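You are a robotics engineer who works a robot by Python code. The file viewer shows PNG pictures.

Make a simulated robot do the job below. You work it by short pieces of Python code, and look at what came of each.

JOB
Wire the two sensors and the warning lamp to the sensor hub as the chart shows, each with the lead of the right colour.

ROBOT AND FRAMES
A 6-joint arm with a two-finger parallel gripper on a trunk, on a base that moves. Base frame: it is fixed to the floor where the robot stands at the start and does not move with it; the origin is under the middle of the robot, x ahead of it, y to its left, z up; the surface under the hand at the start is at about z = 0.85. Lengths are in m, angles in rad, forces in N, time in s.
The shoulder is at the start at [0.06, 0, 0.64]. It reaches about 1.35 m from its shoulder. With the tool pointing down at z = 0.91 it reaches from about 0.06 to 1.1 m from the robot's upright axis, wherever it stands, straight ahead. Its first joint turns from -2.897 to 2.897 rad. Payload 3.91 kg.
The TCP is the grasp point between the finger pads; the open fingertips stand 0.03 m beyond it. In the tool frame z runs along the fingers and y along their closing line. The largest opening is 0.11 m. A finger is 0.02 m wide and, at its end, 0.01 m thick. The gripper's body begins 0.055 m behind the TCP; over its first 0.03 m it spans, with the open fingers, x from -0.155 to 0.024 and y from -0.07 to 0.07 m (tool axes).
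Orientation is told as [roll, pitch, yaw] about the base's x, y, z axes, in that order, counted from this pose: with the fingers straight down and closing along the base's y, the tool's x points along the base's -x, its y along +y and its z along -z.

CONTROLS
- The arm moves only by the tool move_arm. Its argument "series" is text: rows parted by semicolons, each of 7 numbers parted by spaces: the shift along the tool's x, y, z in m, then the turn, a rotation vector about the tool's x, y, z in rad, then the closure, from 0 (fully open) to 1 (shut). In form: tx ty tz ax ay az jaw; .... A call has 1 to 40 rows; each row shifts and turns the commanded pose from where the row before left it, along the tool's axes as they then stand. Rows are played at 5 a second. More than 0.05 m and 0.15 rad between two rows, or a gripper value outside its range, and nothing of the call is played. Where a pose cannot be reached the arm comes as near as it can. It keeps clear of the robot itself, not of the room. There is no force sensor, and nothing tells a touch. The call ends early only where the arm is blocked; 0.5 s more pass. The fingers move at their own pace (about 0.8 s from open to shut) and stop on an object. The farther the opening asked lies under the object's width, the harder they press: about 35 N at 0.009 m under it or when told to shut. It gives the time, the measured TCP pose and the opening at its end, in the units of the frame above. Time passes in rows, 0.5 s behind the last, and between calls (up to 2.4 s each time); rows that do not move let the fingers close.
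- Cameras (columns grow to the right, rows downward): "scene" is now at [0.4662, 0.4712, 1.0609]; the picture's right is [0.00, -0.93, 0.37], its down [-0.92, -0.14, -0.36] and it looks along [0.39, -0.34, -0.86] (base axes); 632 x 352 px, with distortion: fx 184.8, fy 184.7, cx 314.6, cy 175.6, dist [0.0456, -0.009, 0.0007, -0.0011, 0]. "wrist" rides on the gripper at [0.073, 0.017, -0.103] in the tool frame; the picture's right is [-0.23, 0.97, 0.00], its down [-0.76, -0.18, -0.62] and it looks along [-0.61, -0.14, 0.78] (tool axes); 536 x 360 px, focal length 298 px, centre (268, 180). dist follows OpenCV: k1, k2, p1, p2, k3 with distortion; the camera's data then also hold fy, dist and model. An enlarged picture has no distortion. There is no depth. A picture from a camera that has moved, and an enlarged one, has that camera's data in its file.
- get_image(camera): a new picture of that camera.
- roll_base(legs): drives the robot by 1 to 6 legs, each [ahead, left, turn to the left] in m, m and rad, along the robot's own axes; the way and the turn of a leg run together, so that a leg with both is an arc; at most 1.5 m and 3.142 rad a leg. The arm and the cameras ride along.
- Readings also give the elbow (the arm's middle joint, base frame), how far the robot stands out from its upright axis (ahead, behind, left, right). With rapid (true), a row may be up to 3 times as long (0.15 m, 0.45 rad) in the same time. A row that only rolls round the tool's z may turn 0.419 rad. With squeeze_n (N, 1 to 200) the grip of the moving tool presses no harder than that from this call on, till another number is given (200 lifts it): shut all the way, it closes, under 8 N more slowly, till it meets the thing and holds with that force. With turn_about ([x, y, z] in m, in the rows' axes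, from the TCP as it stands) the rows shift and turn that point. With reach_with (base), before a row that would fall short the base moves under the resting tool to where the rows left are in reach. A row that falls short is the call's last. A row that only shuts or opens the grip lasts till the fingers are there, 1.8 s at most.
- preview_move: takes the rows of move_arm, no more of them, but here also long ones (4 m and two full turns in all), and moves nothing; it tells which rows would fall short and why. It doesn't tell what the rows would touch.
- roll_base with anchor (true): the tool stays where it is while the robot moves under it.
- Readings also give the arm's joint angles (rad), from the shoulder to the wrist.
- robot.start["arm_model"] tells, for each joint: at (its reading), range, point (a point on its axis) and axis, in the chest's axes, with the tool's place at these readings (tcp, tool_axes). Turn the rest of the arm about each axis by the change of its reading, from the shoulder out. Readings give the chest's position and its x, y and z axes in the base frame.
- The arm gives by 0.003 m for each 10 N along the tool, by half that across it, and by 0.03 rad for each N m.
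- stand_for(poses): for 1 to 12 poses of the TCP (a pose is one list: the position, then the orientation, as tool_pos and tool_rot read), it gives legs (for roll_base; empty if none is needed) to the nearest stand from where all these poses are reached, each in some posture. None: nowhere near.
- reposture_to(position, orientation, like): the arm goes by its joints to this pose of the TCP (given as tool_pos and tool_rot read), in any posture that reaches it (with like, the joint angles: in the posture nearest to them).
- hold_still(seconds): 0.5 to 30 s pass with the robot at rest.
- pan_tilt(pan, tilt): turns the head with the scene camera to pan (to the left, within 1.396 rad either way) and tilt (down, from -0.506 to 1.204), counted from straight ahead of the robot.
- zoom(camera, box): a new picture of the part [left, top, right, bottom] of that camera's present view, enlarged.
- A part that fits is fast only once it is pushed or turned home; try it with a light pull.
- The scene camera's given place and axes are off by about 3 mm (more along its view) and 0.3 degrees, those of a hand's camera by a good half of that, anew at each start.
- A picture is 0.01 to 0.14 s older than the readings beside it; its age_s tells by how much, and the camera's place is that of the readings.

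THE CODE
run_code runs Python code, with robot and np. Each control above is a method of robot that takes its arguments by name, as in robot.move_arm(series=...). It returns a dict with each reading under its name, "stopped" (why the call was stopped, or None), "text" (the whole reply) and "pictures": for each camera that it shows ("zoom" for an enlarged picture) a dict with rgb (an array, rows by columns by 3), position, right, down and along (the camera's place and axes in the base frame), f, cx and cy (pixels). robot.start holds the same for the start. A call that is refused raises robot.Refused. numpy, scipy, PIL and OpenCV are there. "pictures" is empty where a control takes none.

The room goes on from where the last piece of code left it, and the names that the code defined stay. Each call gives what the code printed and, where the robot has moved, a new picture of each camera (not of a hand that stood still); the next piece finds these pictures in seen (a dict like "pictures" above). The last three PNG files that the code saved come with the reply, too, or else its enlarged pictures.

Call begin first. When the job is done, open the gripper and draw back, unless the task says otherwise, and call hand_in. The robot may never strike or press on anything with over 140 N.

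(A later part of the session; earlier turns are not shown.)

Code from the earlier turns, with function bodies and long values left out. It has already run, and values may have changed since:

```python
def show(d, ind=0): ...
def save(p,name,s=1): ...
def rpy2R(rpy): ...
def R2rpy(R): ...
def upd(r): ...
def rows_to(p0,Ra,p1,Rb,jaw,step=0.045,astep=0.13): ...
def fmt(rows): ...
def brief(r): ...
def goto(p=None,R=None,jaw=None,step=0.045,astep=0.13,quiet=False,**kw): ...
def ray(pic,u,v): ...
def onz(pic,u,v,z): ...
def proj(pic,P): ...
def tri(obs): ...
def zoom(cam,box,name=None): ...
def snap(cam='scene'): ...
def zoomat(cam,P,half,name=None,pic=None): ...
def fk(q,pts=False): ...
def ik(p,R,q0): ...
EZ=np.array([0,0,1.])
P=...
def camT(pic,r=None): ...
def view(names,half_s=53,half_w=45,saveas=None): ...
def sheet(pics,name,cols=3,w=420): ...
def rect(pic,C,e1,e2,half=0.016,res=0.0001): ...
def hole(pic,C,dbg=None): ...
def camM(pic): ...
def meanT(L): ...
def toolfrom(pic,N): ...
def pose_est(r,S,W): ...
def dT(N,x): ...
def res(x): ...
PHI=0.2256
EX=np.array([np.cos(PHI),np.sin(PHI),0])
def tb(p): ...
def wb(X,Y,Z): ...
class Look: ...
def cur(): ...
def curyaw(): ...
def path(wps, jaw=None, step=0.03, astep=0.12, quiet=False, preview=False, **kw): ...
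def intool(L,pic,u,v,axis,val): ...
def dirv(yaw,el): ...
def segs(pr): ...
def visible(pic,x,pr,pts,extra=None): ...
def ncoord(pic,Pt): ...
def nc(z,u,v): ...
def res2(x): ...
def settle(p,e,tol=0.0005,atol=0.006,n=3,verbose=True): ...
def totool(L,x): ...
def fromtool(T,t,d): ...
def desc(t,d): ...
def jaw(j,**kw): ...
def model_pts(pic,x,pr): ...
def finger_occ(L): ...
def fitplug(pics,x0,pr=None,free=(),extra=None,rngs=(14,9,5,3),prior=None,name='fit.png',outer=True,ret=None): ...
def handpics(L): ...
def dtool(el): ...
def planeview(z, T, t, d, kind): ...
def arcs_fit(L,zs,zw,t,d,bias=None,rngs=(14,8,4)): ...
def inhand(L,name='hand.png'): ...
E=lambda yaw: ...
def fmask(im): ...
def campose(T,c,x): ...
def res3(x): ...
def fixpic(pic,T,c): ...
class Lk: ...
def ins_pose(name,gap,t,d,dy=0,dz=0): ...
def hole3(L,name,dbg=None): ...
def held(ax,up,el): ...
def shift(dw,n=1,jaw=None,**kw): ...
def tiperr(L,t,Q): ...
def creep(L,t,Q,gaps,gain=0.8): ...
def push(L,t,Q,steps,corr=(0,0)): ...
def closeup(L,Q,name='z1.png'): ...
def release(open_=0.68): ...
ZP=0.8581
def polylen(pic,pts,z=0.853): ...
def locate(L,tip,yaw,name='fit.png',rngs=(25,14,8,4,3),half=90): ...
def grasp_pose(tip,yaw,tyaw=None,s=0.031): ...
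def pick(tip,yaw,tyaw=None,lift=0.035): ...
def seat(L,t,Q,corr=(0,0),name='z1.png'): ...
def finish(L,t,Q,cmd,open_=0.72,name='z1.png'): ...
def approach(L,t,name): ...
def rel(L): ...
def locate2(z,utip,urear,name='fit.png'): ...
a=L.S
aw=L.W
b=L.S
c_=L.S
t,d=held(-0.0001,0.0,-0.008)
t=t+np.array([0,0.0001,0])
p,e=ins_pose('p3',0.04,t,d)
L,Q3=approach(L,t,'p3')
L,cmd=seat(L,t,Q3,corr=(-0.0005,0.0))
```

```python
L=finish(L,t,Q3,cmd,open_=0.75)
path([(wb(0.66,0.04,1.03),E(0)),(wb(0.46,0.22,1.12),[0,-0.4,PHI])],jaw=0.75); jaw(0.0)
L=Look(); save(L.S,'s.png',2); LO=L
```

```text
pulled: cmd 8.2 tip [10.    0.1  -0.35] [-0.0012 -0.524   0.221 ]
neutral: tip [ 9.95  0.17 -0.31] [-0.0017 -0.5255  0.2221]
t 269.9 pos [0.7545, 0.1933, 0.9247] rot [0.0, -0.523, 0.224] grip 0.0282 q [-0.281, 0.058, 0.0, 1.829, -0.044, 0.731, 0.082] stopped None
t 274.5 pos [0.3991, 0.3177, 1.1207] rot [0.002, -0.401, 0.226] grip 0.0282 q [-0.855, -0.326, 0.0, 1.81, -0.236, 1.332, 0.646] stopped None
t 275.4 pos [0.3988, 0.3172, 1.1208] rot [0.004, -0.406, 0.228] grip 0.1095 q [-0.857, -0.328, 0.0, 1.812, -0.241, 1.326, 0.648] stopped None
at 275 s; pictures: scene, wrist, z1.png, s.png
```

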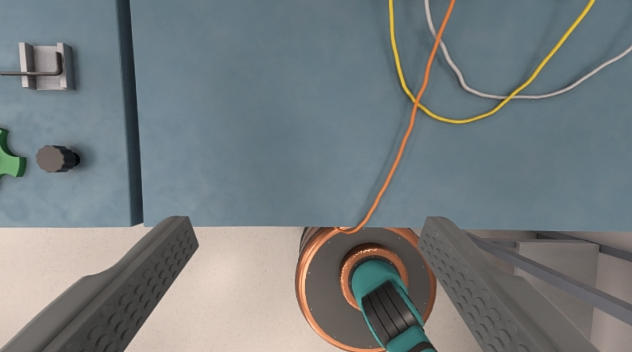

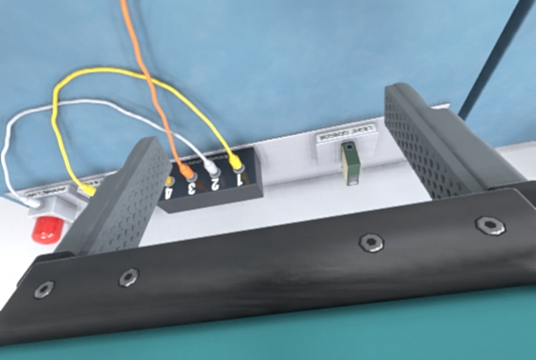

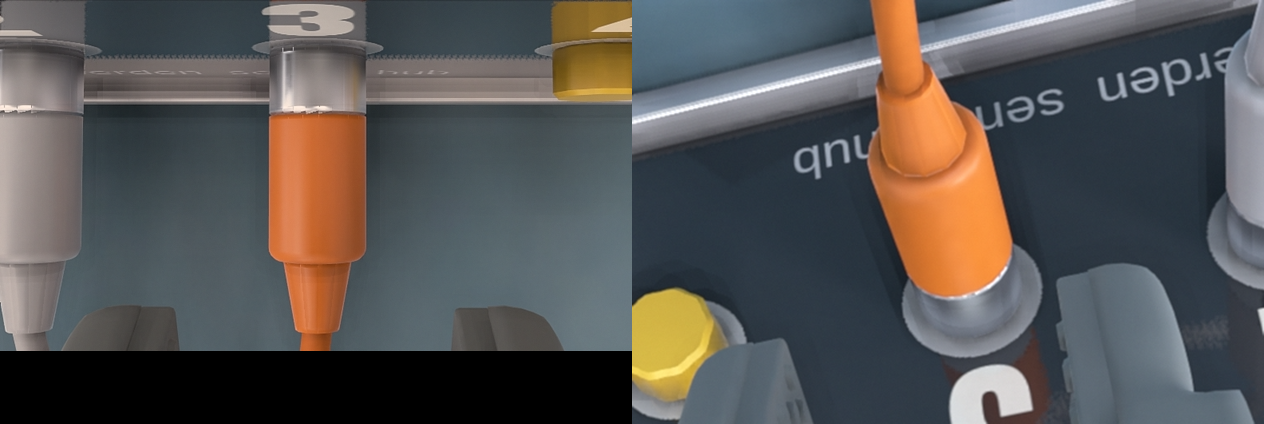

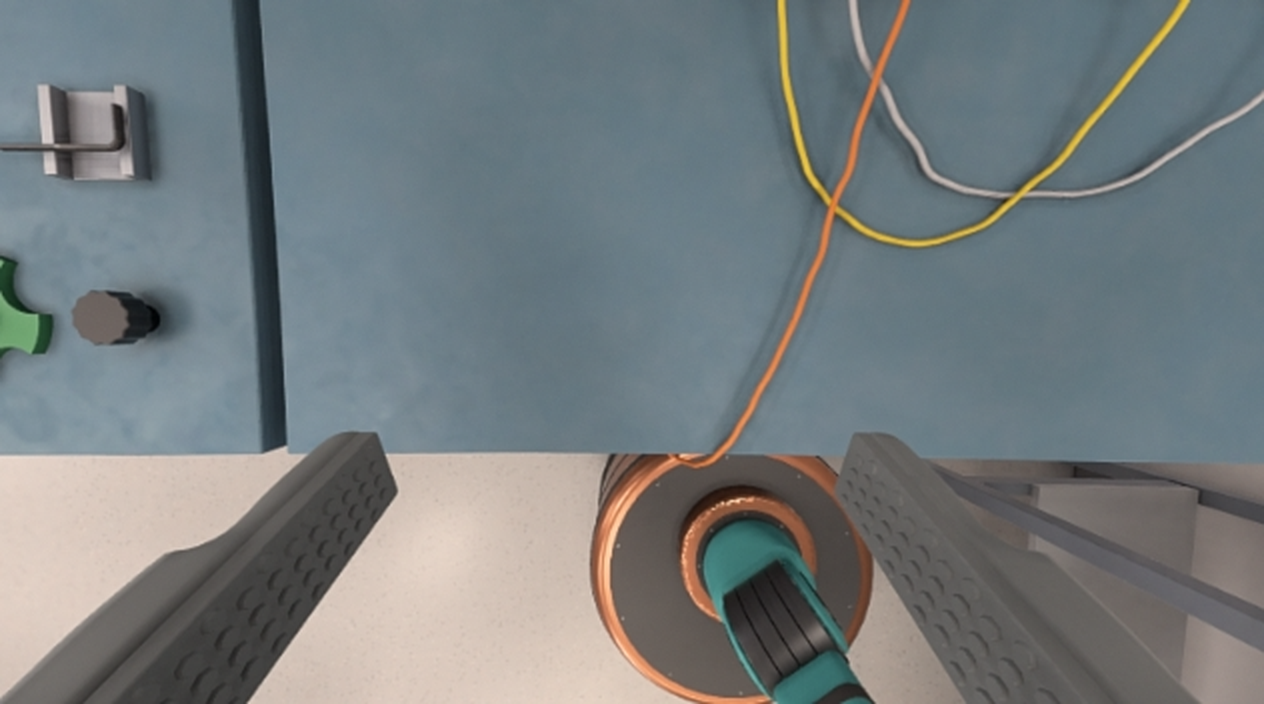

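```python
print('edge crossing',tb(onz(LO.S,366,222,0.853)),tb(onz(LO.S,390,176,0.855)),tb(onz(LO.S,405,142,0.857)))
path([(wb(0.27,0.2,1.02),[0,-0.6,PHI])])
L=Look(); save(L.S,'s.png',2); L2=L
z=L.zoom('scene',wb(0.38,0.17,0.80),90,'z1.png')
```

```text
edge crossing [0.4003 0.1233 0.853 ] [0.4844 0.0833 0.855 ] [0.5439 0.0605 0.857 ]
t 278.4 pos [0.2168, 0.2559, 1.0195] rot [-0.001, -0.594, 0.223] grip 0.1095 q [-1.384, -0.627, 0.0, 2.204, -0.557, 1.342, 1.227] stopped None
at 278 s; pictures: scene, wrist, s.png, z1.png
```

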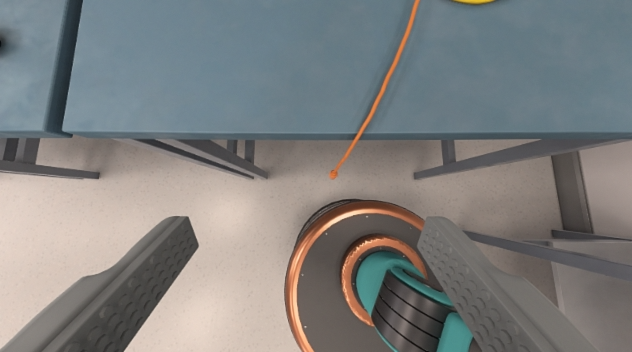

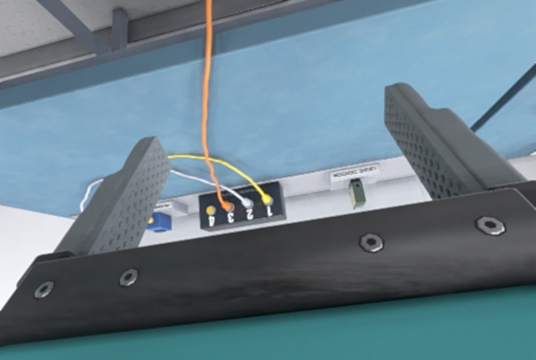

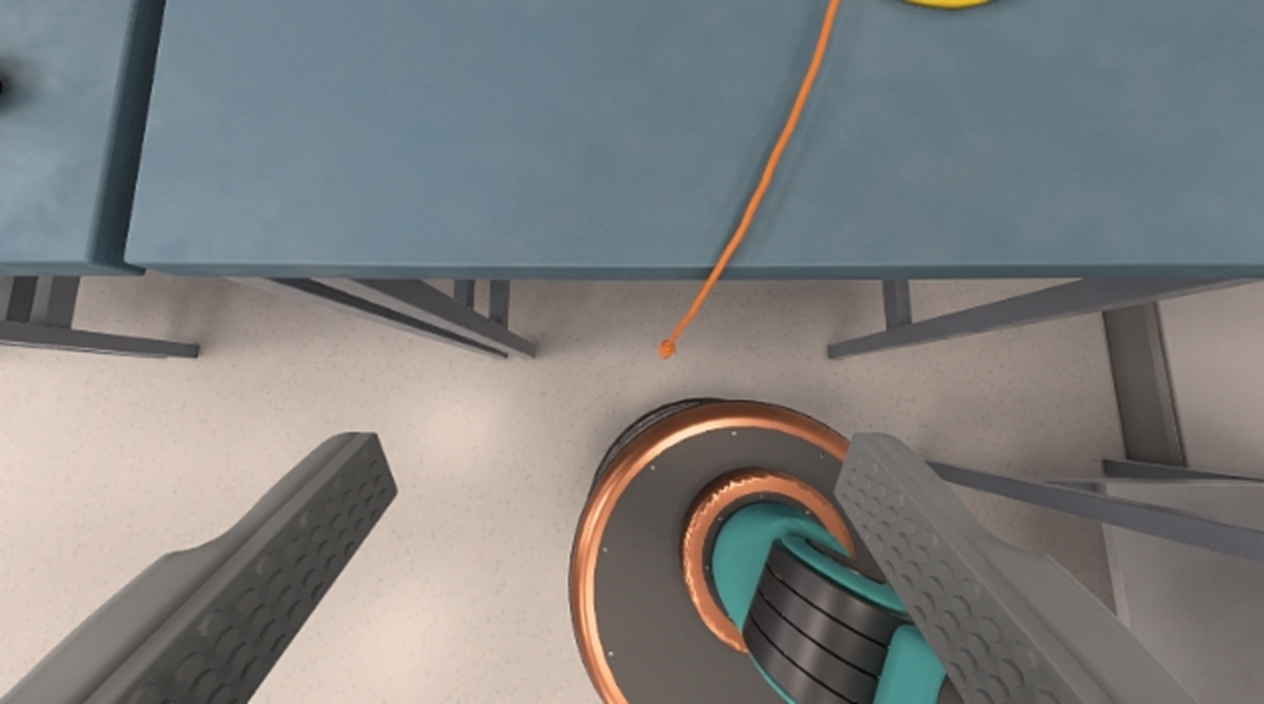

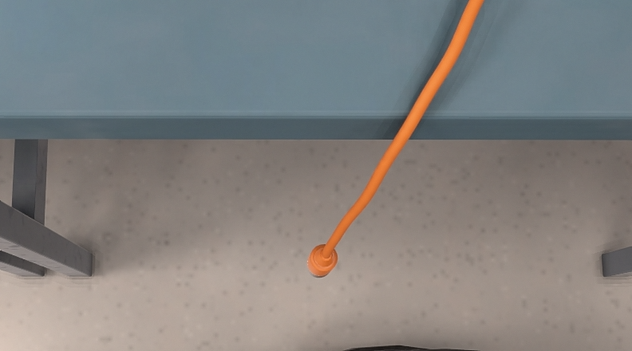

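```python
def orange_pts(pic):
    im=np.asarray(pic['rgb']).astype(float); m=(im[...,0]-im[...,2]>70)&(im[...,0]-im[...,1]>45)
    return m
za=z
path([(wb(0.27,0.06,1.0),[0,-0.6,PHI+0.5])],quiet=True); L3=Look(); zb=L3.zoom('scene',wb(0.37,0.15,0.81),100)
sheet([za,zb],'z1.png',cols=2,w=632)
from scipy.ndimage import distance_transform_edt as edt
m=orange_pts(zb); ma=orange_pts(za)
cb=np.array([(np.where(m[v])[0].mean()+.5,v+.5) for v in range(m.shape[0]) if m[v].sum()>3])
for v in range(10,260,20):
    u=np.where(ma[v])[0].mean()+.5
    hs=np.arange(0.70,0.88,0.0005); Q=np.array([onz(za,u,v+.5,h) for h in hs]); uv=proj(zb,Q)
    yy,xx=np.where(m); dd=np.array([np.hypot(xx+.5-a,yy+.5-b).min() for a,b in uv]); ok=np.where(dd<1)[0]
    if len(ok): print(v,tb(Q[ok].mean(0)),len(ok)*0.5)
```

```text
10 [0.4215 0.1208 0.8707] 9.0
30 [0.4146 0.1237 0.8695] 9.5
50 [0.4077 0.1266 0.868 ] 9.5
70 [0.4014 0.1303 0.865 ] 9.5
90 [0.3954 0.134  0.8612] 10.0
110 [0.3894 0.1373 0.8567] 10.0
130 [0.3835 0.1407 0.8512] 10.0
150 [0.3781 0.1441 0.8432] 10.0
170 [0.3729 0.1471 0.8327] 10.0
190 [0.3675 0.1496 0.8207] 11.0
210 [0.3624 0.153  0.8037] 11.0
230 [0.3573 0.1574 0.7815] 13.5
250 [0.3547 0.1603 0.7335] 46.5
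at 281 s; pictures: scene, wrist, z1.png
```

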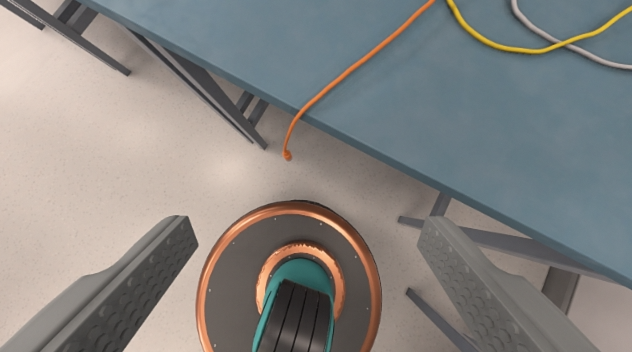

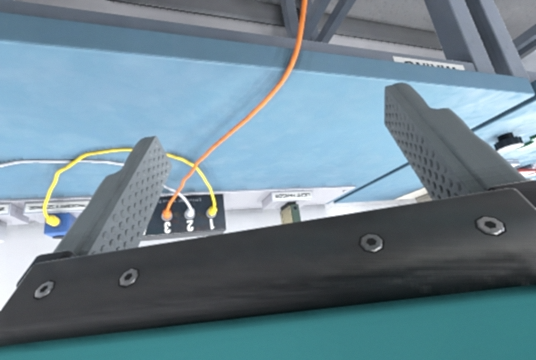

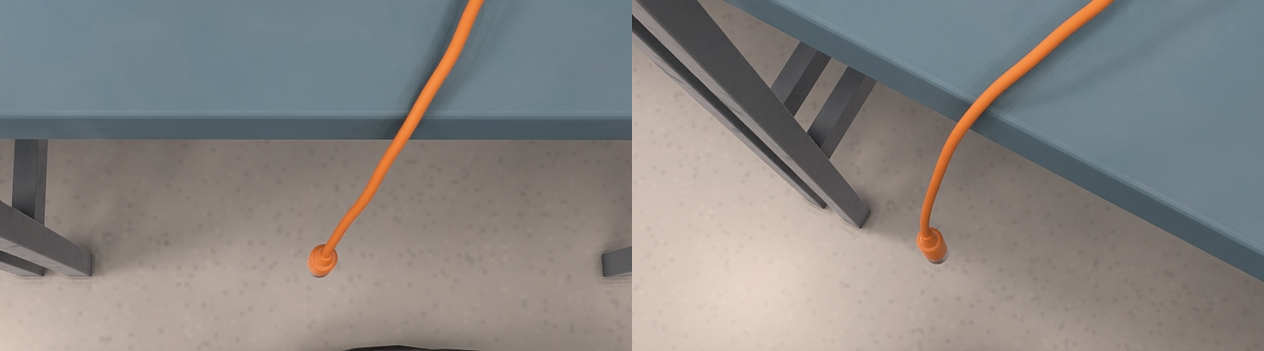

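```python
YC=PHI+np.pi-0.25; EC=[0,0,YC]
CG=wb(0.369,0.1475,0.853)
wps=[(wb(0.42,0.14,1.0),[0,-0.3,PHI+1.0]),(wb(0.40,0.145,0.97),[0,-0.1,PHI+2.2]),(CG+0.07*EZ,EC)]
path(wps,preview=True)
path(wps,jaw=0.73)
L=Look(); z=L.zoom('scene',CG-0.02*EZ,110,'z1.png')
print(proj(L.S,wb(0.3729,0.1471,0.8327)),proj(L.W,wb(0.3729,0.1471,0.8327)))
```

```text
23 every row is in reach
t 287.0 pos [0.3245, 0.2255, 0.9234] rot [0.003, -0.007, 3.12] grip 0.0294 q [-0.705, -0.414, 0.0, 2.201, 0.003, 1.36, -2.416] stopped None
[[313.082  180.4698]] [[264.9421  74.9225]]
at 287 s; pictures: scene, wrist, z1.png
```

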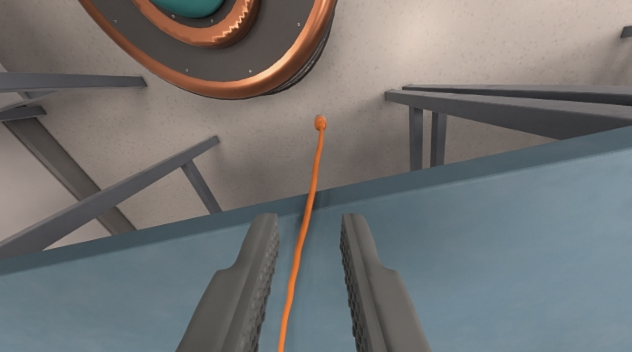

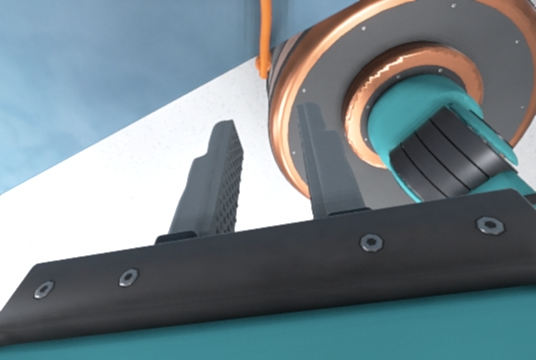

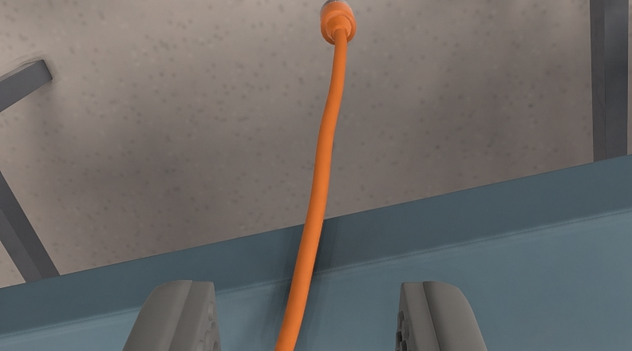

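```python
CG=wb(0.368,0.148,0.853)
path([(CG+0.03*EZ,EC)],jaw=0.8,step=0.012,quiet=True); L=Look(); shift(CG-L.T[0],6); L=Look(); print(tb(L.T[0])); a=L.S
jaw(0.92); jaw(0.992); L=Look(); b=L.S
path([(wb(0.372,0.146,0.885),EC)],step=0.008); L=Look(); c_=L.S
sheet([a,b,c_,L.W],'s.png',cols=2,w=632)
```

```text
[0.3685 0.1468 0.8542]
t 290.2 pos [0.3265, 0.225, 0.8543] rot [0.003, 0.009, 3.119] grip 0.0086 q [-0.707, -0.389, 0.0, 2.313, -0.007, 1.211, -2.41] stopped None
t 291.1 pos [0.327, 0.2253, 0.8532] rot [0.004, 0.006, 3.119] grip 0.004 q [-0.707, -0.389, 0.0, 2.314, -0.007, 1.211, -2.41] stopped None
t 292.9 pos [0.3295, 0.2244, 0.8844] rot [-0.005, -0.002, 3.113] grip 0.004 q [-0.693, -0.4, 0.0, 2.262, 0.007, 1.274, -2.421] stopped None
at 294 s; pictures: scene, wrist, s.png
```

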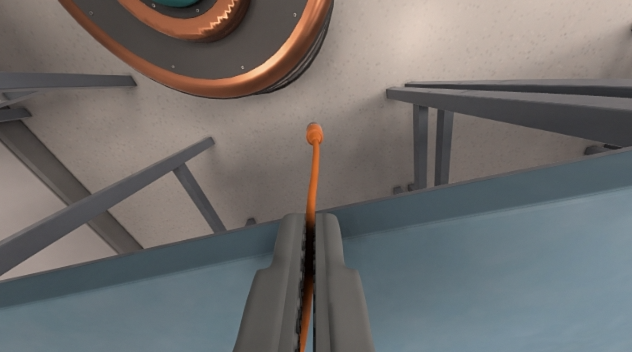

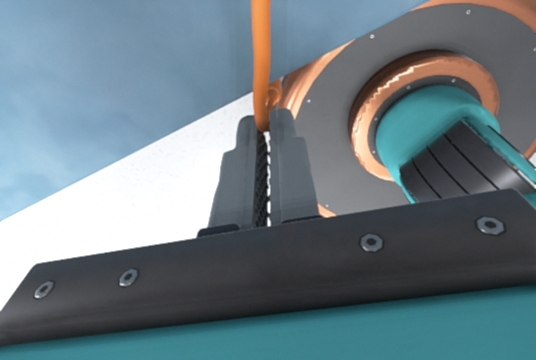

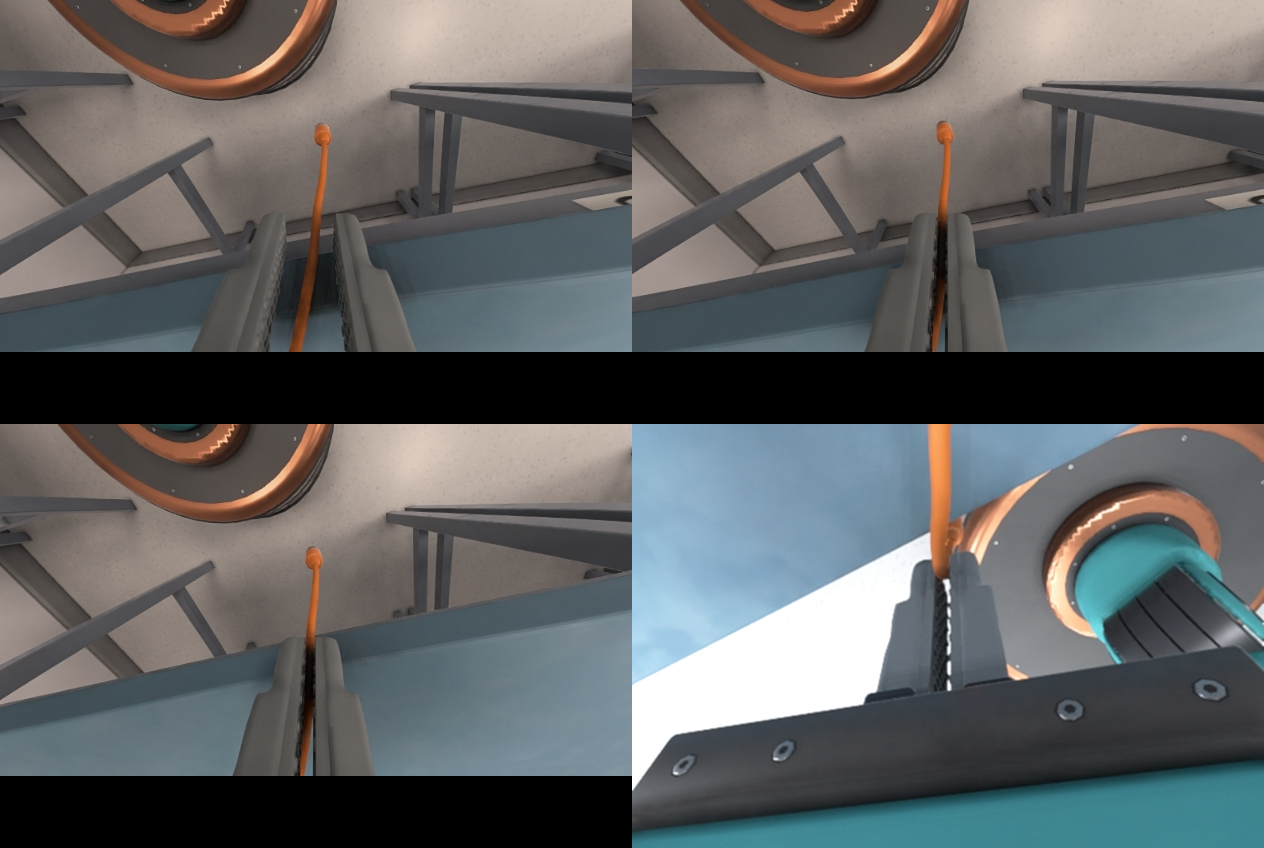

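```python
path([(wb(0.384,0.14,0.96),EC),(wb(0.392,0.135,1.02),EC),(wb(0.41,0.135,1.05),EC)],step=0.008); L=Look(); a=L.S; aw=L.W
path([(wb(0.50,0.2,1.05),[0,-0.15,PHI+2.1]),(wb(0.585,0.255,1.045),[0,-0.35,PHI+1.2])],step=0.008,astep=0.06); 
upd(robot.hold_still(seconds=2)); L=Look()
sheet([a,aw],'s.png',cols=2,w=632)
```

```text
t 299.3 pos [0.3688, 0.2225, 1.0494] rot [0.001, 0.004, 3.121] grip 0.004 q [-0.63, -0.365, 0.0, 1.936, -0.003, 1.567, -2.491] stopped None
t 307.0 pos [0.5138, 0.3795, 1.0439] rot [0.009, -0.345, 1.425] grip 0.004 q [-0.609, -0.094, 0.0, 1.742, 0.269, 1.265, -0.869] stopped None
at 309 s; pictures: scene, wrist, s.png
```

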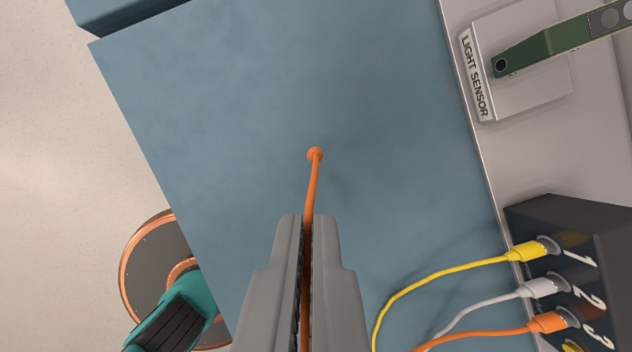

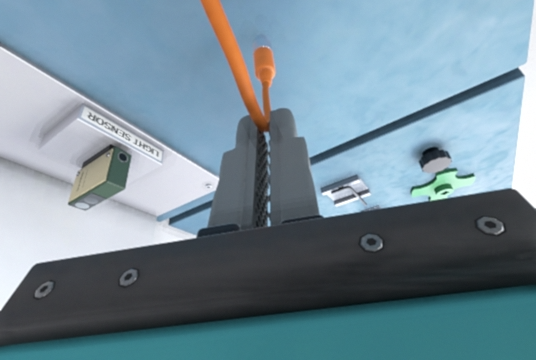

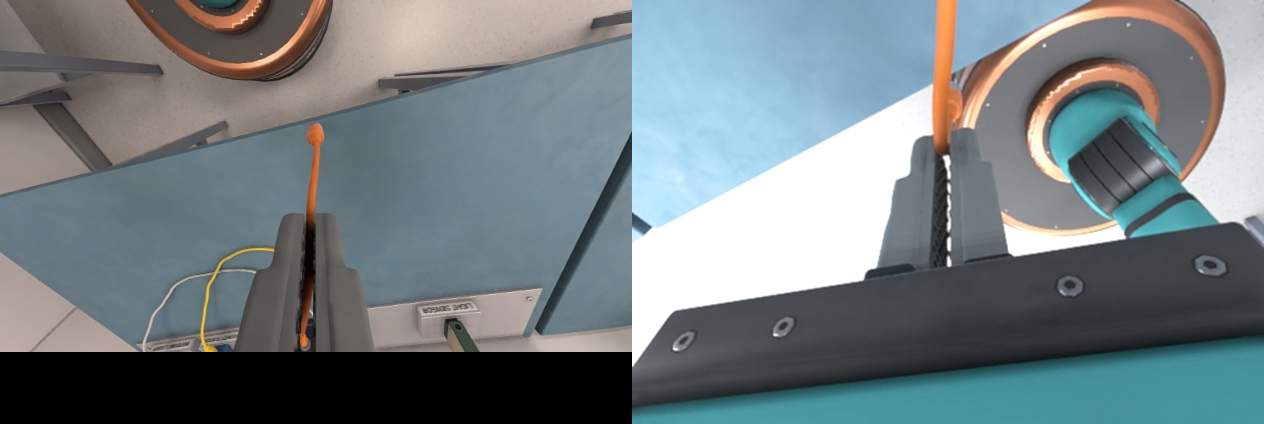

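```python
Pb,e_=tri([(L.S,315,154),(L.W,264,64)]); print('body',tb(Pb),e_,'tcp',tb(L.T[0]))
off=Pb-0.032*EZ-L.T[0]; print(tb(off))
EL=[0,-0.35,PHI+1.2]; dl=dirv(PHI+1.2,0)
touch=wb(0.675,0.335,0.8505)-off
path([(touch+0.02*EZ,EL)],step=0.006); upd(robot.hold_still(seconds=1.5))
path([(touch,EL)],step=0.004); L=Look(); pics=[L.S,L.W]
path([(touch-0.03*dl-0.012*EZ,[0,-0.4,PHI+1.2]),(touch-0.06*dl-0.04*EZ,[0,-0.5,PHI+1.2])],step=0.005); L=Look(); pics+=[L.S,L.W]
print(tb(L.T[0])); sheet(pics,'s.png',cols=2,w=632)
```

```text
body [0.6049 0.2971 0.9169] [0.0001246779358726162, 0.00012467793587242717] tcp [0.5856 0.2545 1.0441]
[ 0.0193  0.0426 -0.1593]
t 312.4 pos [0.5732, 0.4292, 1.0306] rot [0.0, -0.346, 1.418] grip 0.004 q [-0.623, 0.035, 0.0, 1.63, 0.258, 1.239, -0.85] stopped None
t 315.4 pos [0.5746, 0.432, 1.0082] rot [-0.002, -0.353, 1.426] grip 0.004 q [-0.623, 0.038, 0.0, 1.665, 0.271, 1.197, -0.873] stopped None
t 319.9 pos [0.5652, 0.374, 0.969] rot [0.001, -0.504, 1.426] grip 0.004 q [-0.513, -0.051, 0.0, 1.857, 0.454, 1.056, -1.084] stopped None
[0.6344 0.2381 0.9692]
at 321 s; pictures: scene, wrist, s.png
```

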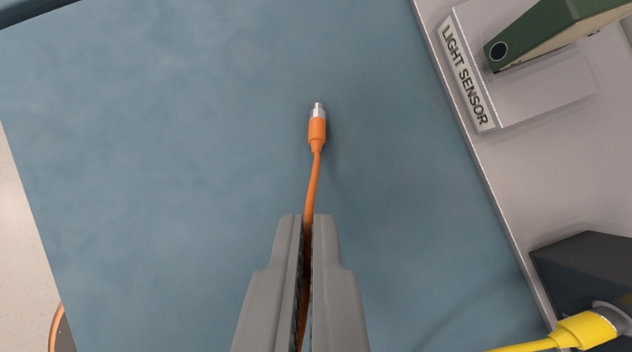

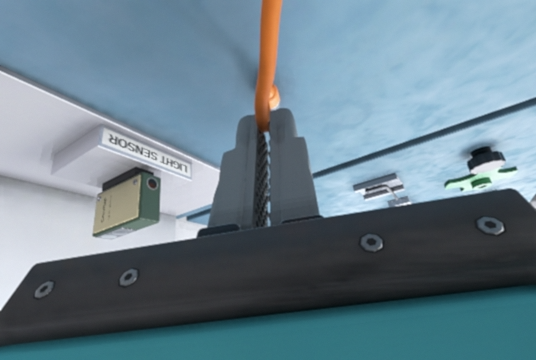

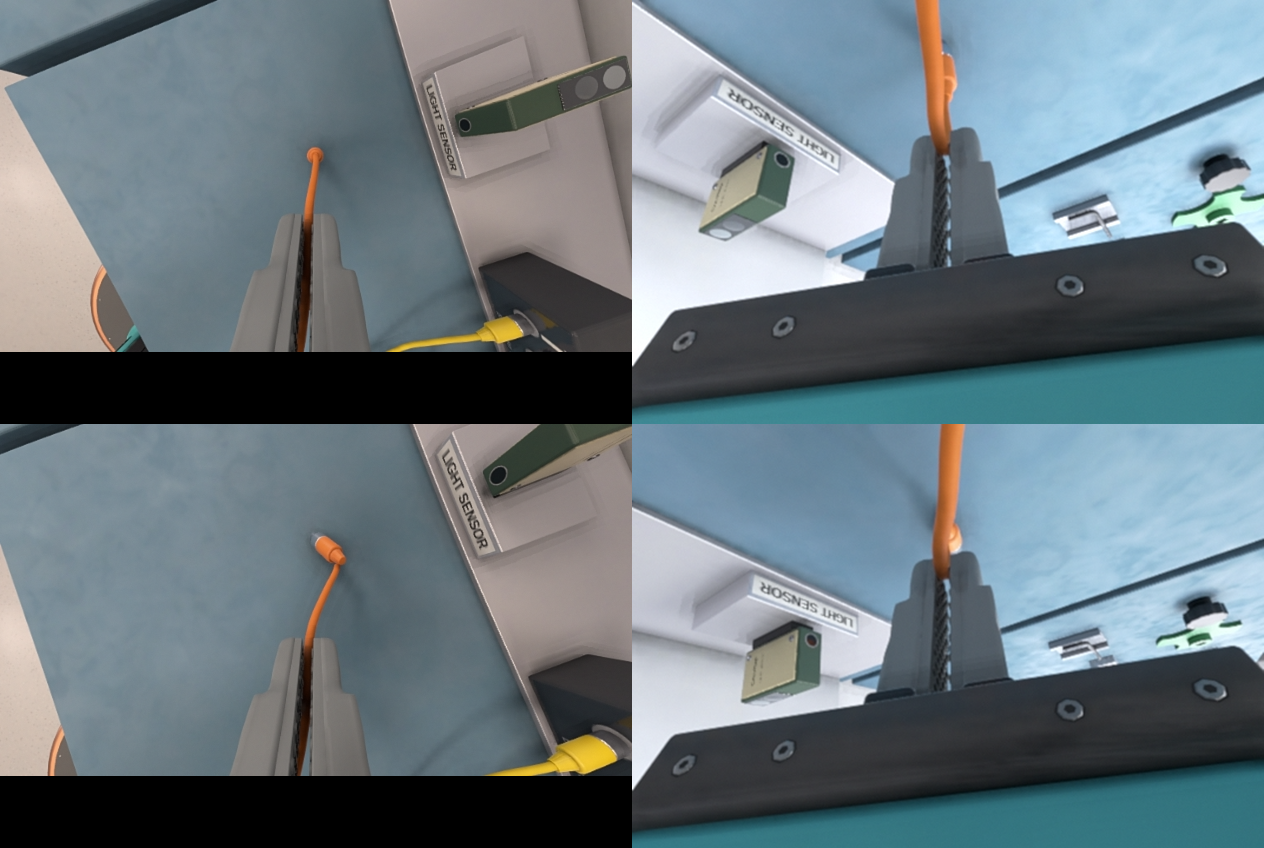

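```python
L=Look(); print('rear',tb(onz(L.S,317,152,0.862)),'tip',tb(onz(L.S,317.5,102,ZP)))
p=L.T[0]-0.035*dl; p[2]=0.925
p2=L.T[0]-0.05*dl; p2[2]=0.892
path([(p,[0,-0.62,PHI+1.2]),(p2,[0,-0.68,PHI+1.2])],step=0.005); L=Look(); pics=[L.S]
jaw(0.93); upd(robot.hold_still(seconds=1.5)); L=Look(); pics+=[L.S]
jaw(0.8); upd(robot.hold_still(seconds=1.5)); L=Look(); pics+=[L.S,L.W]
sheet(pics,'s.png',cols=2,w=632)
```

```text
rear [0.6632 0.2979 0.862 ] tip [0.6815 0.3439 0.8581]
t 325.7 pos [0.559, 0.3227, 0.8925] rot [-0.003, -0.68, 1.428] grip 0.004 q [-0.387, -0.084, 0.0, 2.072, 0.749, 0.915, -1.44] stopped None
t 326.9 pos [0.5586, 0.3228, 0.8925] rot [0.0, -0.676, 1.427] grip 0.0077 q [-0.387, -0.084, 0.0, 2.073, 0.749, 0.915, -1.438] stopped None
t 329.3 pos [0.5584, 0.3226, 0.8922] rot [0.0, -0.676, 1.427] grip 0.0215 q [-0.387, -0.084, 0.0, 2.073, 0.749, 0.916, -1.438] stopped None
at 331 s; pictures: scene, wrist, s.png
```

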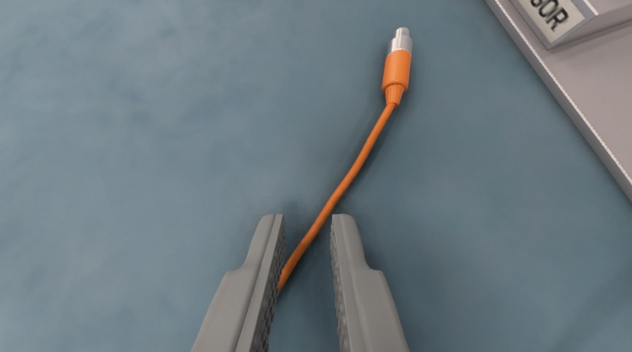

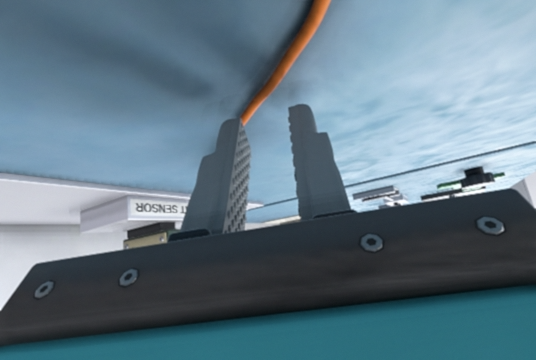

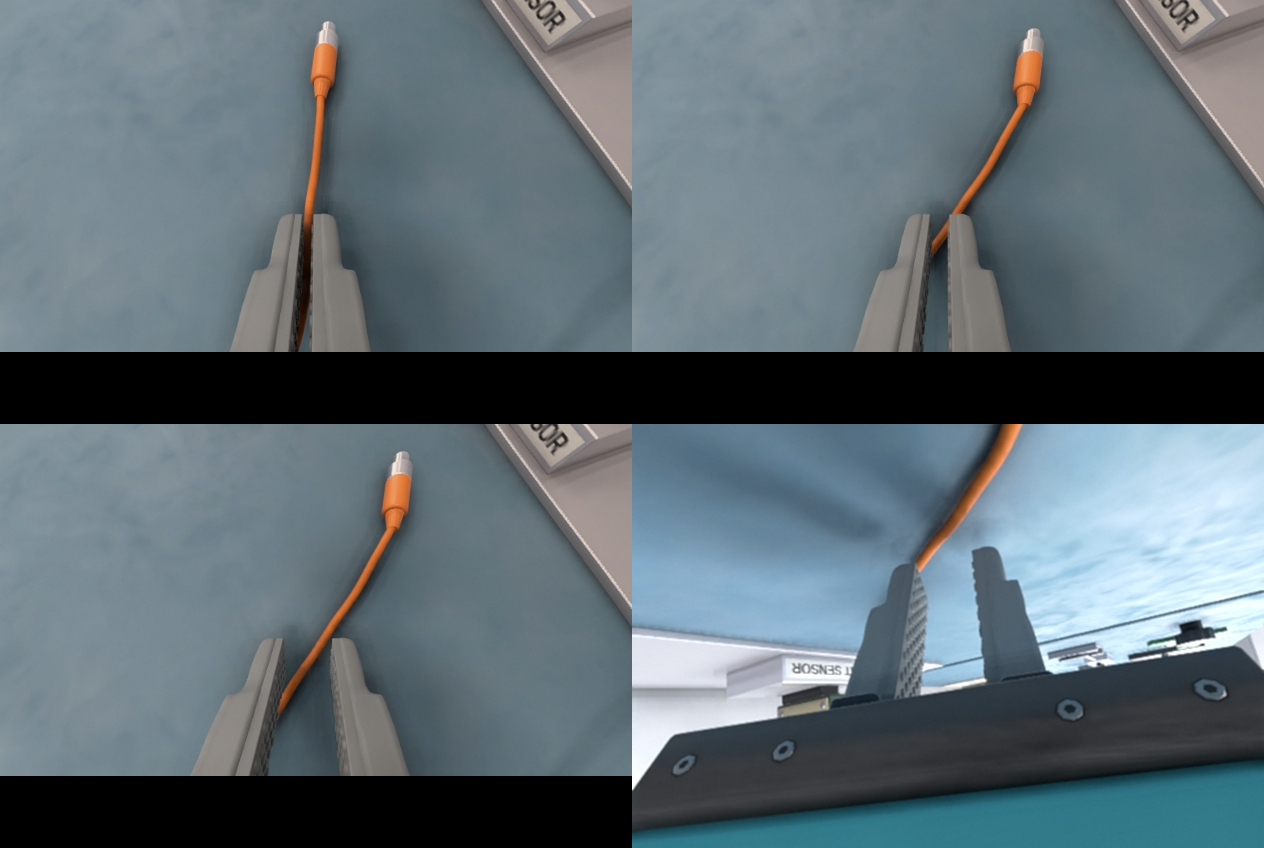

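```python
L=Look(); tipB=onz(L.S,403,30,ZP); dB=tipB-onz(L.S,392,104,ZP); yawB=np.arctan2(dB[1],dB[0]); print(tb(tipB),yawB-PHI,np.linalg.norm(dB))
shift(0.04*EZ,4)
gp,ge=grasp_pose(tipB,yawB)
path([(gp+0.045*EZ,ge)],jaw=0.66,step=0.015)
L=Look(); z=L.zoom('scene',tipB-0.025*dirv(yawB,0),100,'z1.png')
```

```text
[0.7307 0.3076 0.8581] 0.9997382992631083 0.057192834968558405
t 334.6 pos [0.6301, 0.4245, 0.9277] rot [-0.003, -0.527, 1.225] grip 0.0377 q [-0.552, 0.07, 0.0, 1.805, 0.414, 0.878, -0.876] stopped None
at 335 s; pictures: scene, wrist, z1.png
```

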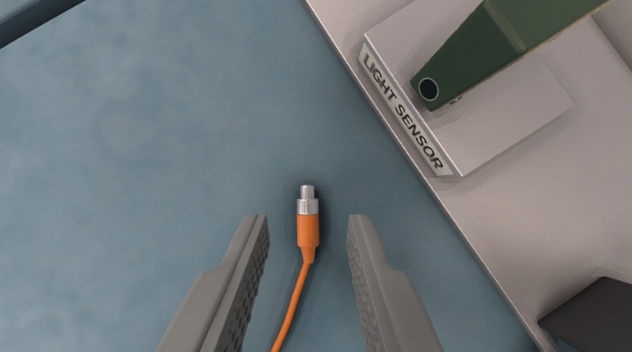

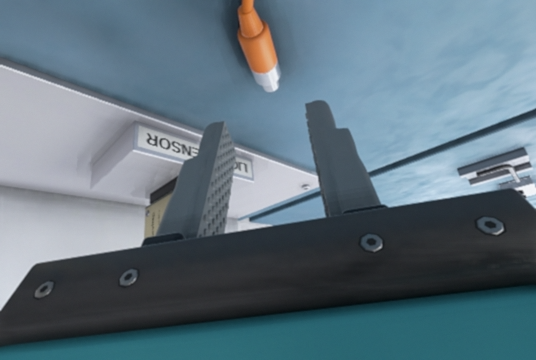

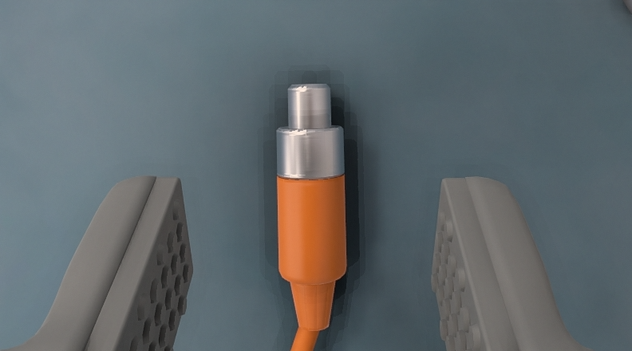

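```python
o,dv=ray(L.S,521,51); print('sensor top front corner',tb(o+dv*(0.8089-o@EX)/(dv@EX)))
tipB,yawB=locate2(z,(309,84),(314,329))
L,(t,d)=pick(tipB,yawB,lift=0.04)
```

```text
sensor top front corner [0.8089 0.3027 0.9385]
plug tip [0.7275 0.3052 0.8581] yaw-PHI 1.024 e 0.24
to go [ 0.4  0.3 -7.3]
err [ 0.2 -0.  -0.3] [-0.0023 -0.5215  1.2488]
t 337.2 pos [0.6266, 0.4217, 0.8819] rot [-0.001, -0.521, 1.249] grip 0.0217 q [-0.546, 0.087, 0.0, 1.873, 0.454, 0.819, -0.953] stopped None
t 337.8 pos [0.6271, 0.4209, 0.8806] rot [0.001, -0.519, 1.247] grip 0.0143 q [-0.546, 0.087, 0.0, 1.869, 0.452, 0.82, -0.951] stopped None
closed at [0.706  0.2702 0.8813] [-0.0011 -0.5197  1.2478]
axial, up (mm), pitch up (mrad): [ -0.6    0.32 -30.31] tip [-23.8626   0.      41.4338]
axial, up (mm), pitch up (mrad): [ -0.52   0.36 -29.17] tip [-23.9653   0.      41.4109]
at 339 s; pictures: scene, wrist, fit.png, hand0.png, hand.png
```

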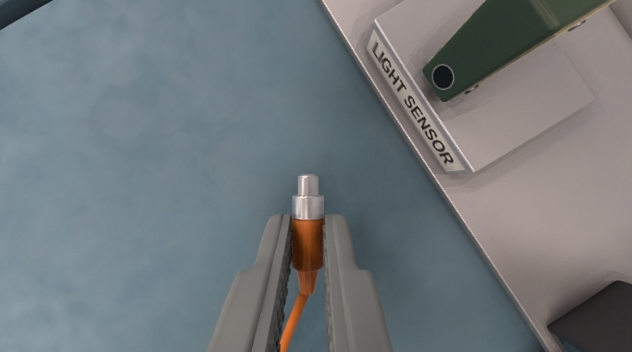

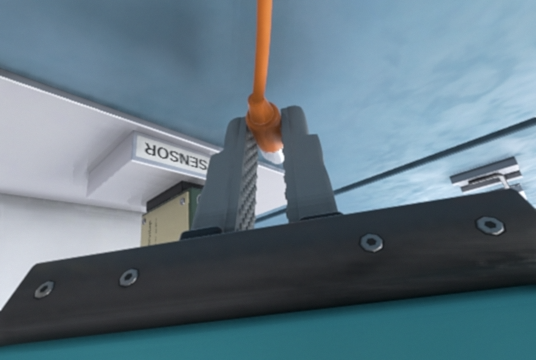

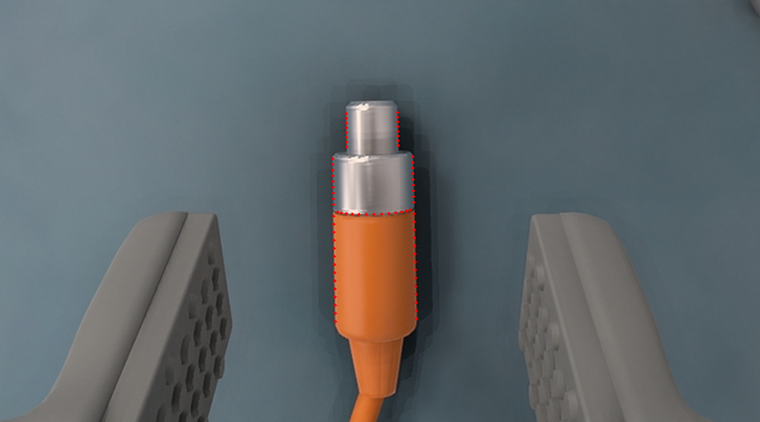

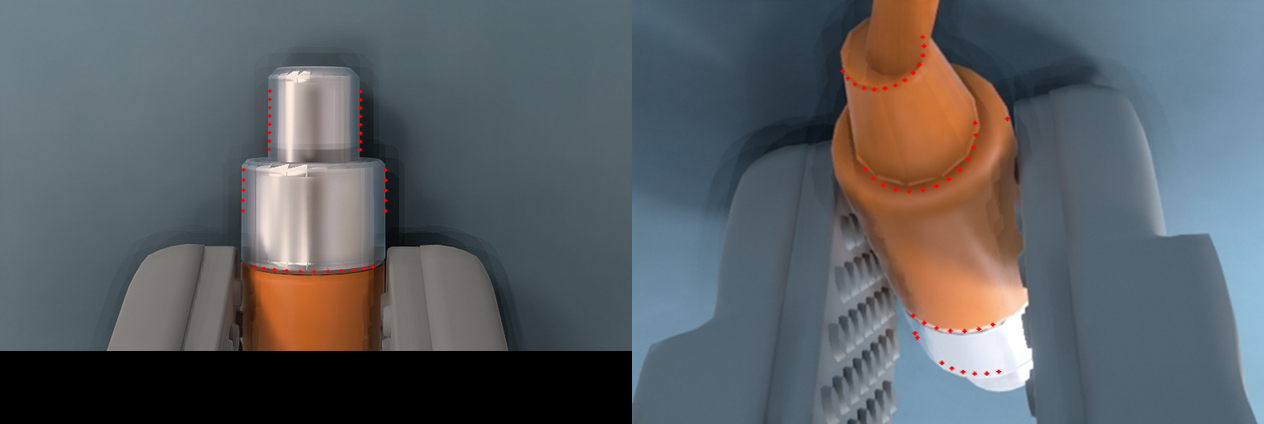

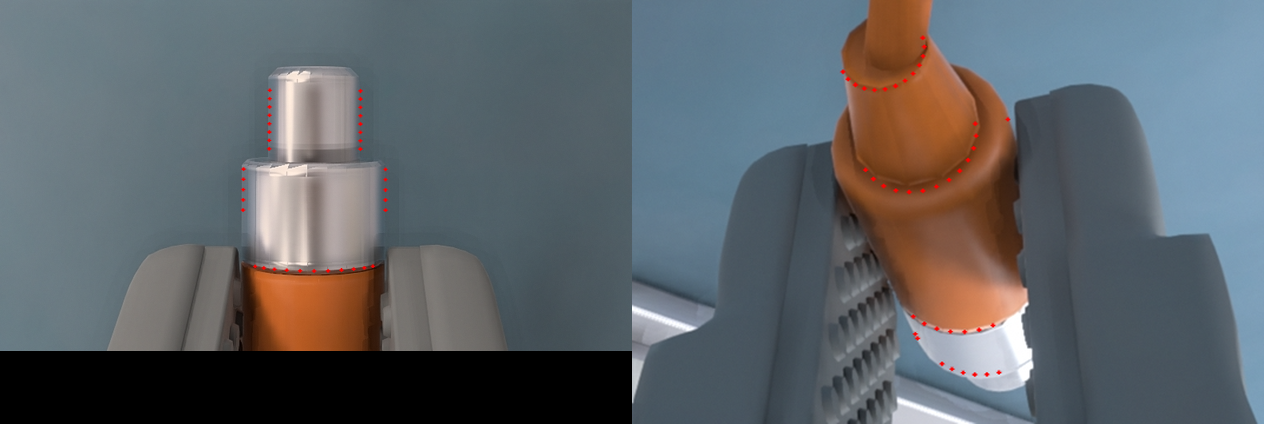

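```python
t,d=held(-0.0005,0.0,-0.006); t=t+np.array([0,0.0001,0])
p,e=ins_pose('light',0.04,t,d)
path([(wb(0.705,0.31,0.925),E(0))],step=0.01,astep=0.08); path([(p,e)],step=0.008); L=Look(); inhand(L)
L,QS=approach(L,t,'light')
```

```text
t 342.1 pos [0.6173, 0.4604, 0.9266] rot [0.002, -0.517, 0.232] grip 0.0143 q [-0.761, 0.082, 0.0, 1.796, -0.346, 0.834, 0.709] stopped None
t 343.1 pos [0.6394, 0.465, 0.9224] rot [0.0, -0.521, 0.222] grip 0.0143 q [-0.747, 0.113, 0.0, 1.763, -0.347, 0.829, 0.705] stopped None
axial, up (mm), pitch up (mrad): [ -0.52   0.22 -25.03] tip [-23.961    0.      41.4218]
gap 0.03 tip-hole mm [-29.98  -0.24  -0.2 ] rpy [ 0.0001 -0.523   0.2218]
hole on plane [-0.    0.36 -1.36] r 5.586 res 0.026 by size [-0.51  0.31  0.03]
gap 0.022 tip-hole mm [-21.91  -0.4   -0.41] rpy [ 0.0007 -0.5242  0.2216]
hole on plane [-0.    0.58 -0.72] r 5.526 res 0.029 by size [-0.11  0.57 -0.34]
gap 0.015 tip-hole mm [-15.26  -0.     0.03] rpy [ 0.0001 -0.5239  0.2215]
hole on plane [ 0.    0.19 -1.14] r 5.570 res 0.045 by size [-0.24  0.16 -0.02]
Q offset [-0.17  0.21 -0.07]
gap 0.009 tip-hole mm [-8.54 -0.82 -0.66] rpy [ 0.0017 -0.5236  0.2206]
gap 0.004 tip-hole mm [-4.03 -0.4  -0.2 ] rpy [ 0.0011 -0.5234  0.2209]
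at 347 s; pictures: scene, wrist, hand.png, z1.png
```

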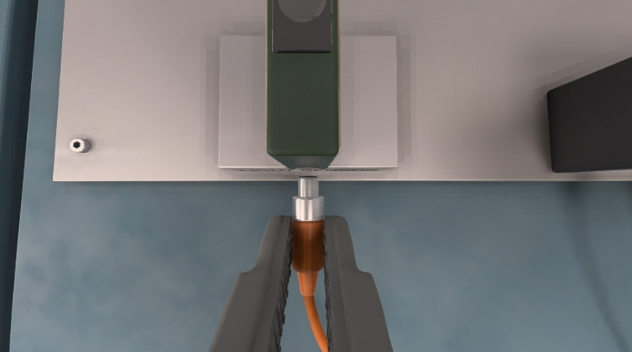

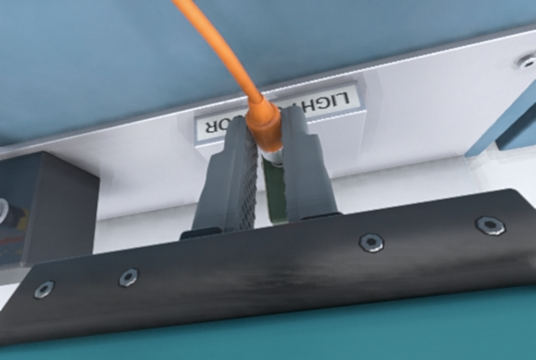

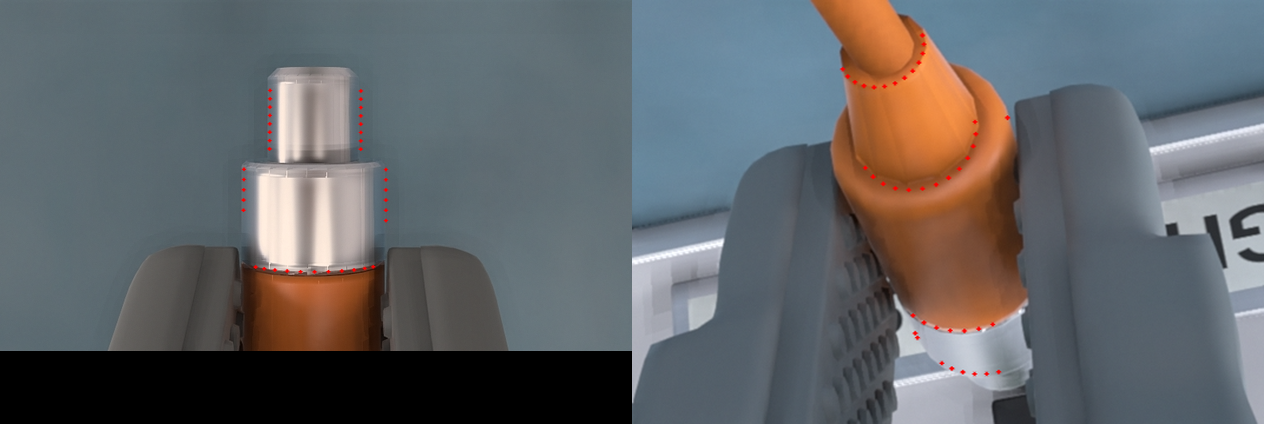

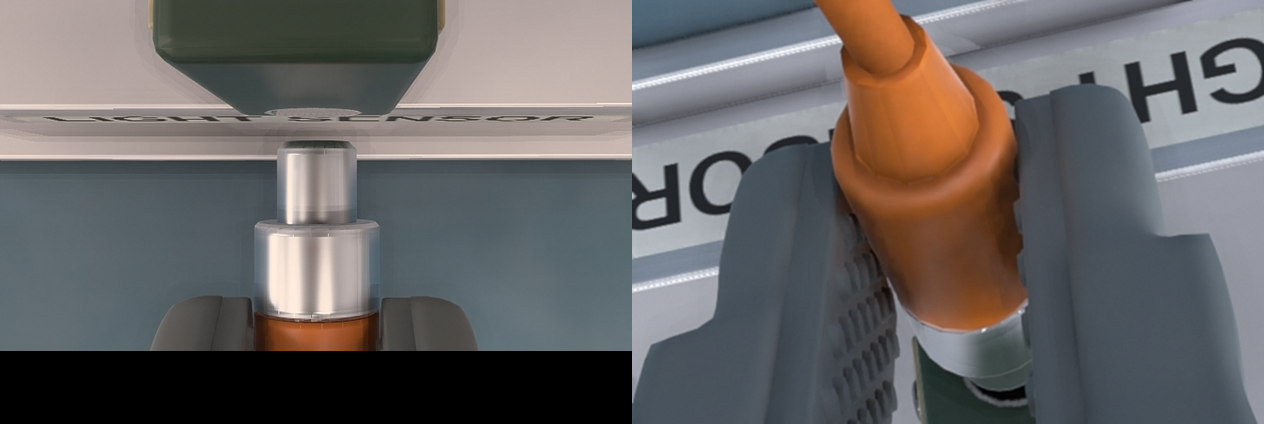

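```python
L,cmd=seat(L,t,QS,corr=(0.0005,-0.0007))
```

```text
cmd -0.8 tip [-0.85  1.14 -0.52] lag 0.1 rpy [-0.0005 -0.5238  0.2216] 0.0143
cmd 2.2 tip [ 1.91 -0.13 -0.45] lag 0.3 rpy [-0.0006 -0.52    0.2185] 0.0143
cmd 5.2 tip [ 3.08  0.41 -0.89] lag 2.1 rpy [-0.0026 -0.5184  0.219 ] 0.0143
cmd 8.2 tip [ 5.24 -0.03 -1.25] lag 3.0 rpy [-0.0043 -0.5127  0.2198] 0.0143
cmd 11.2 tip [ 8.61  0.4  -0.87] lag 2.6 rpy [-0.0028 -0.5142  0.2204] 0.0143
cmd 13.7 tip [10.27 -0.07 -0.61] lag 3.4 rpy [-0.0044 -0.5126  0.2222] 0.0143
cmd 15.2 tip [10.58 -0.41 -0.67] lag 4.6 rpy [-0.0054 -0.5107  0.2225] 0.0143
at 352 s; pictures: scene, wrist, z1.png
```

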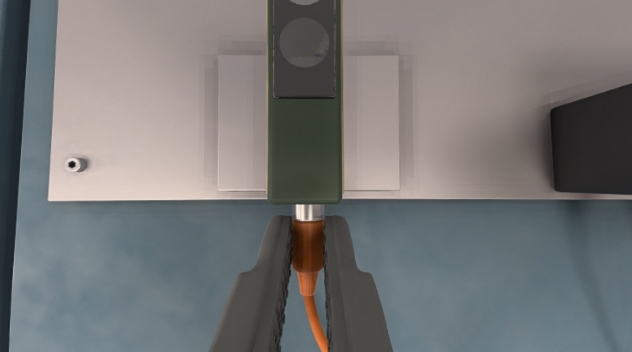

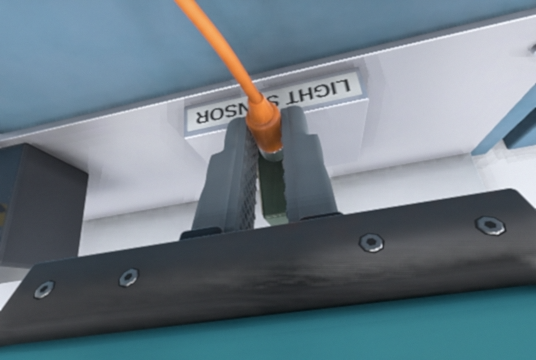

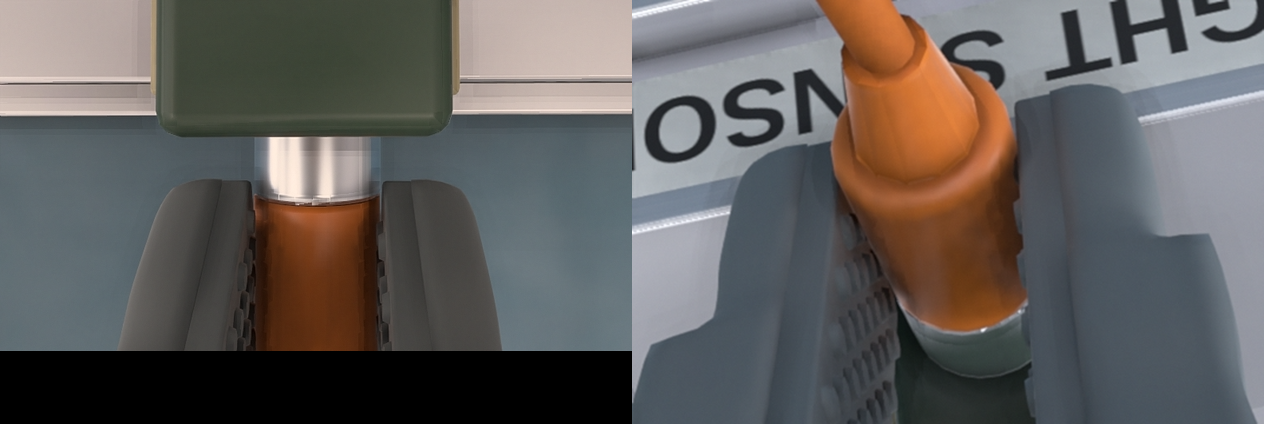

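```python
L=finish(L,t,QS,cmd,open_=0.7,name='z0.png')
pics=[]
for n,ns in (('light',['light']),('p2',['p1','p2','p3']),('prox',['prox']),('lamp',['lamp'])):
    q=tb(P[n]); path([(wb(0.755,q[1],0.985),E(0))],quiet=True); L=Look()
    for m in ns: pics.append(L.zoom('scene',P[m]-0.012*EX,53))
sheet(pics,'joints.png',cols=3,w=480)
```

```text
pulled: cmd 8.2 tip [10.15 -0.05 -0.75] [-0.0021 -0.5184  0.221 ]
neutral: tip [10.12 -0.01 -0.7 ] [-0.001  -0.5199  0.2216]
t 354.1 pos [0.689, 0.4788, 0.9241] rot [0.0, -0.526, 0.221] grip 0.0333 q [-0.716, 0.188, 0.0, 1.667, -0.33, 0.838, 0.661] stopped None
at 363 s; pictures: scene, wrist, z0.png, joints.png
```

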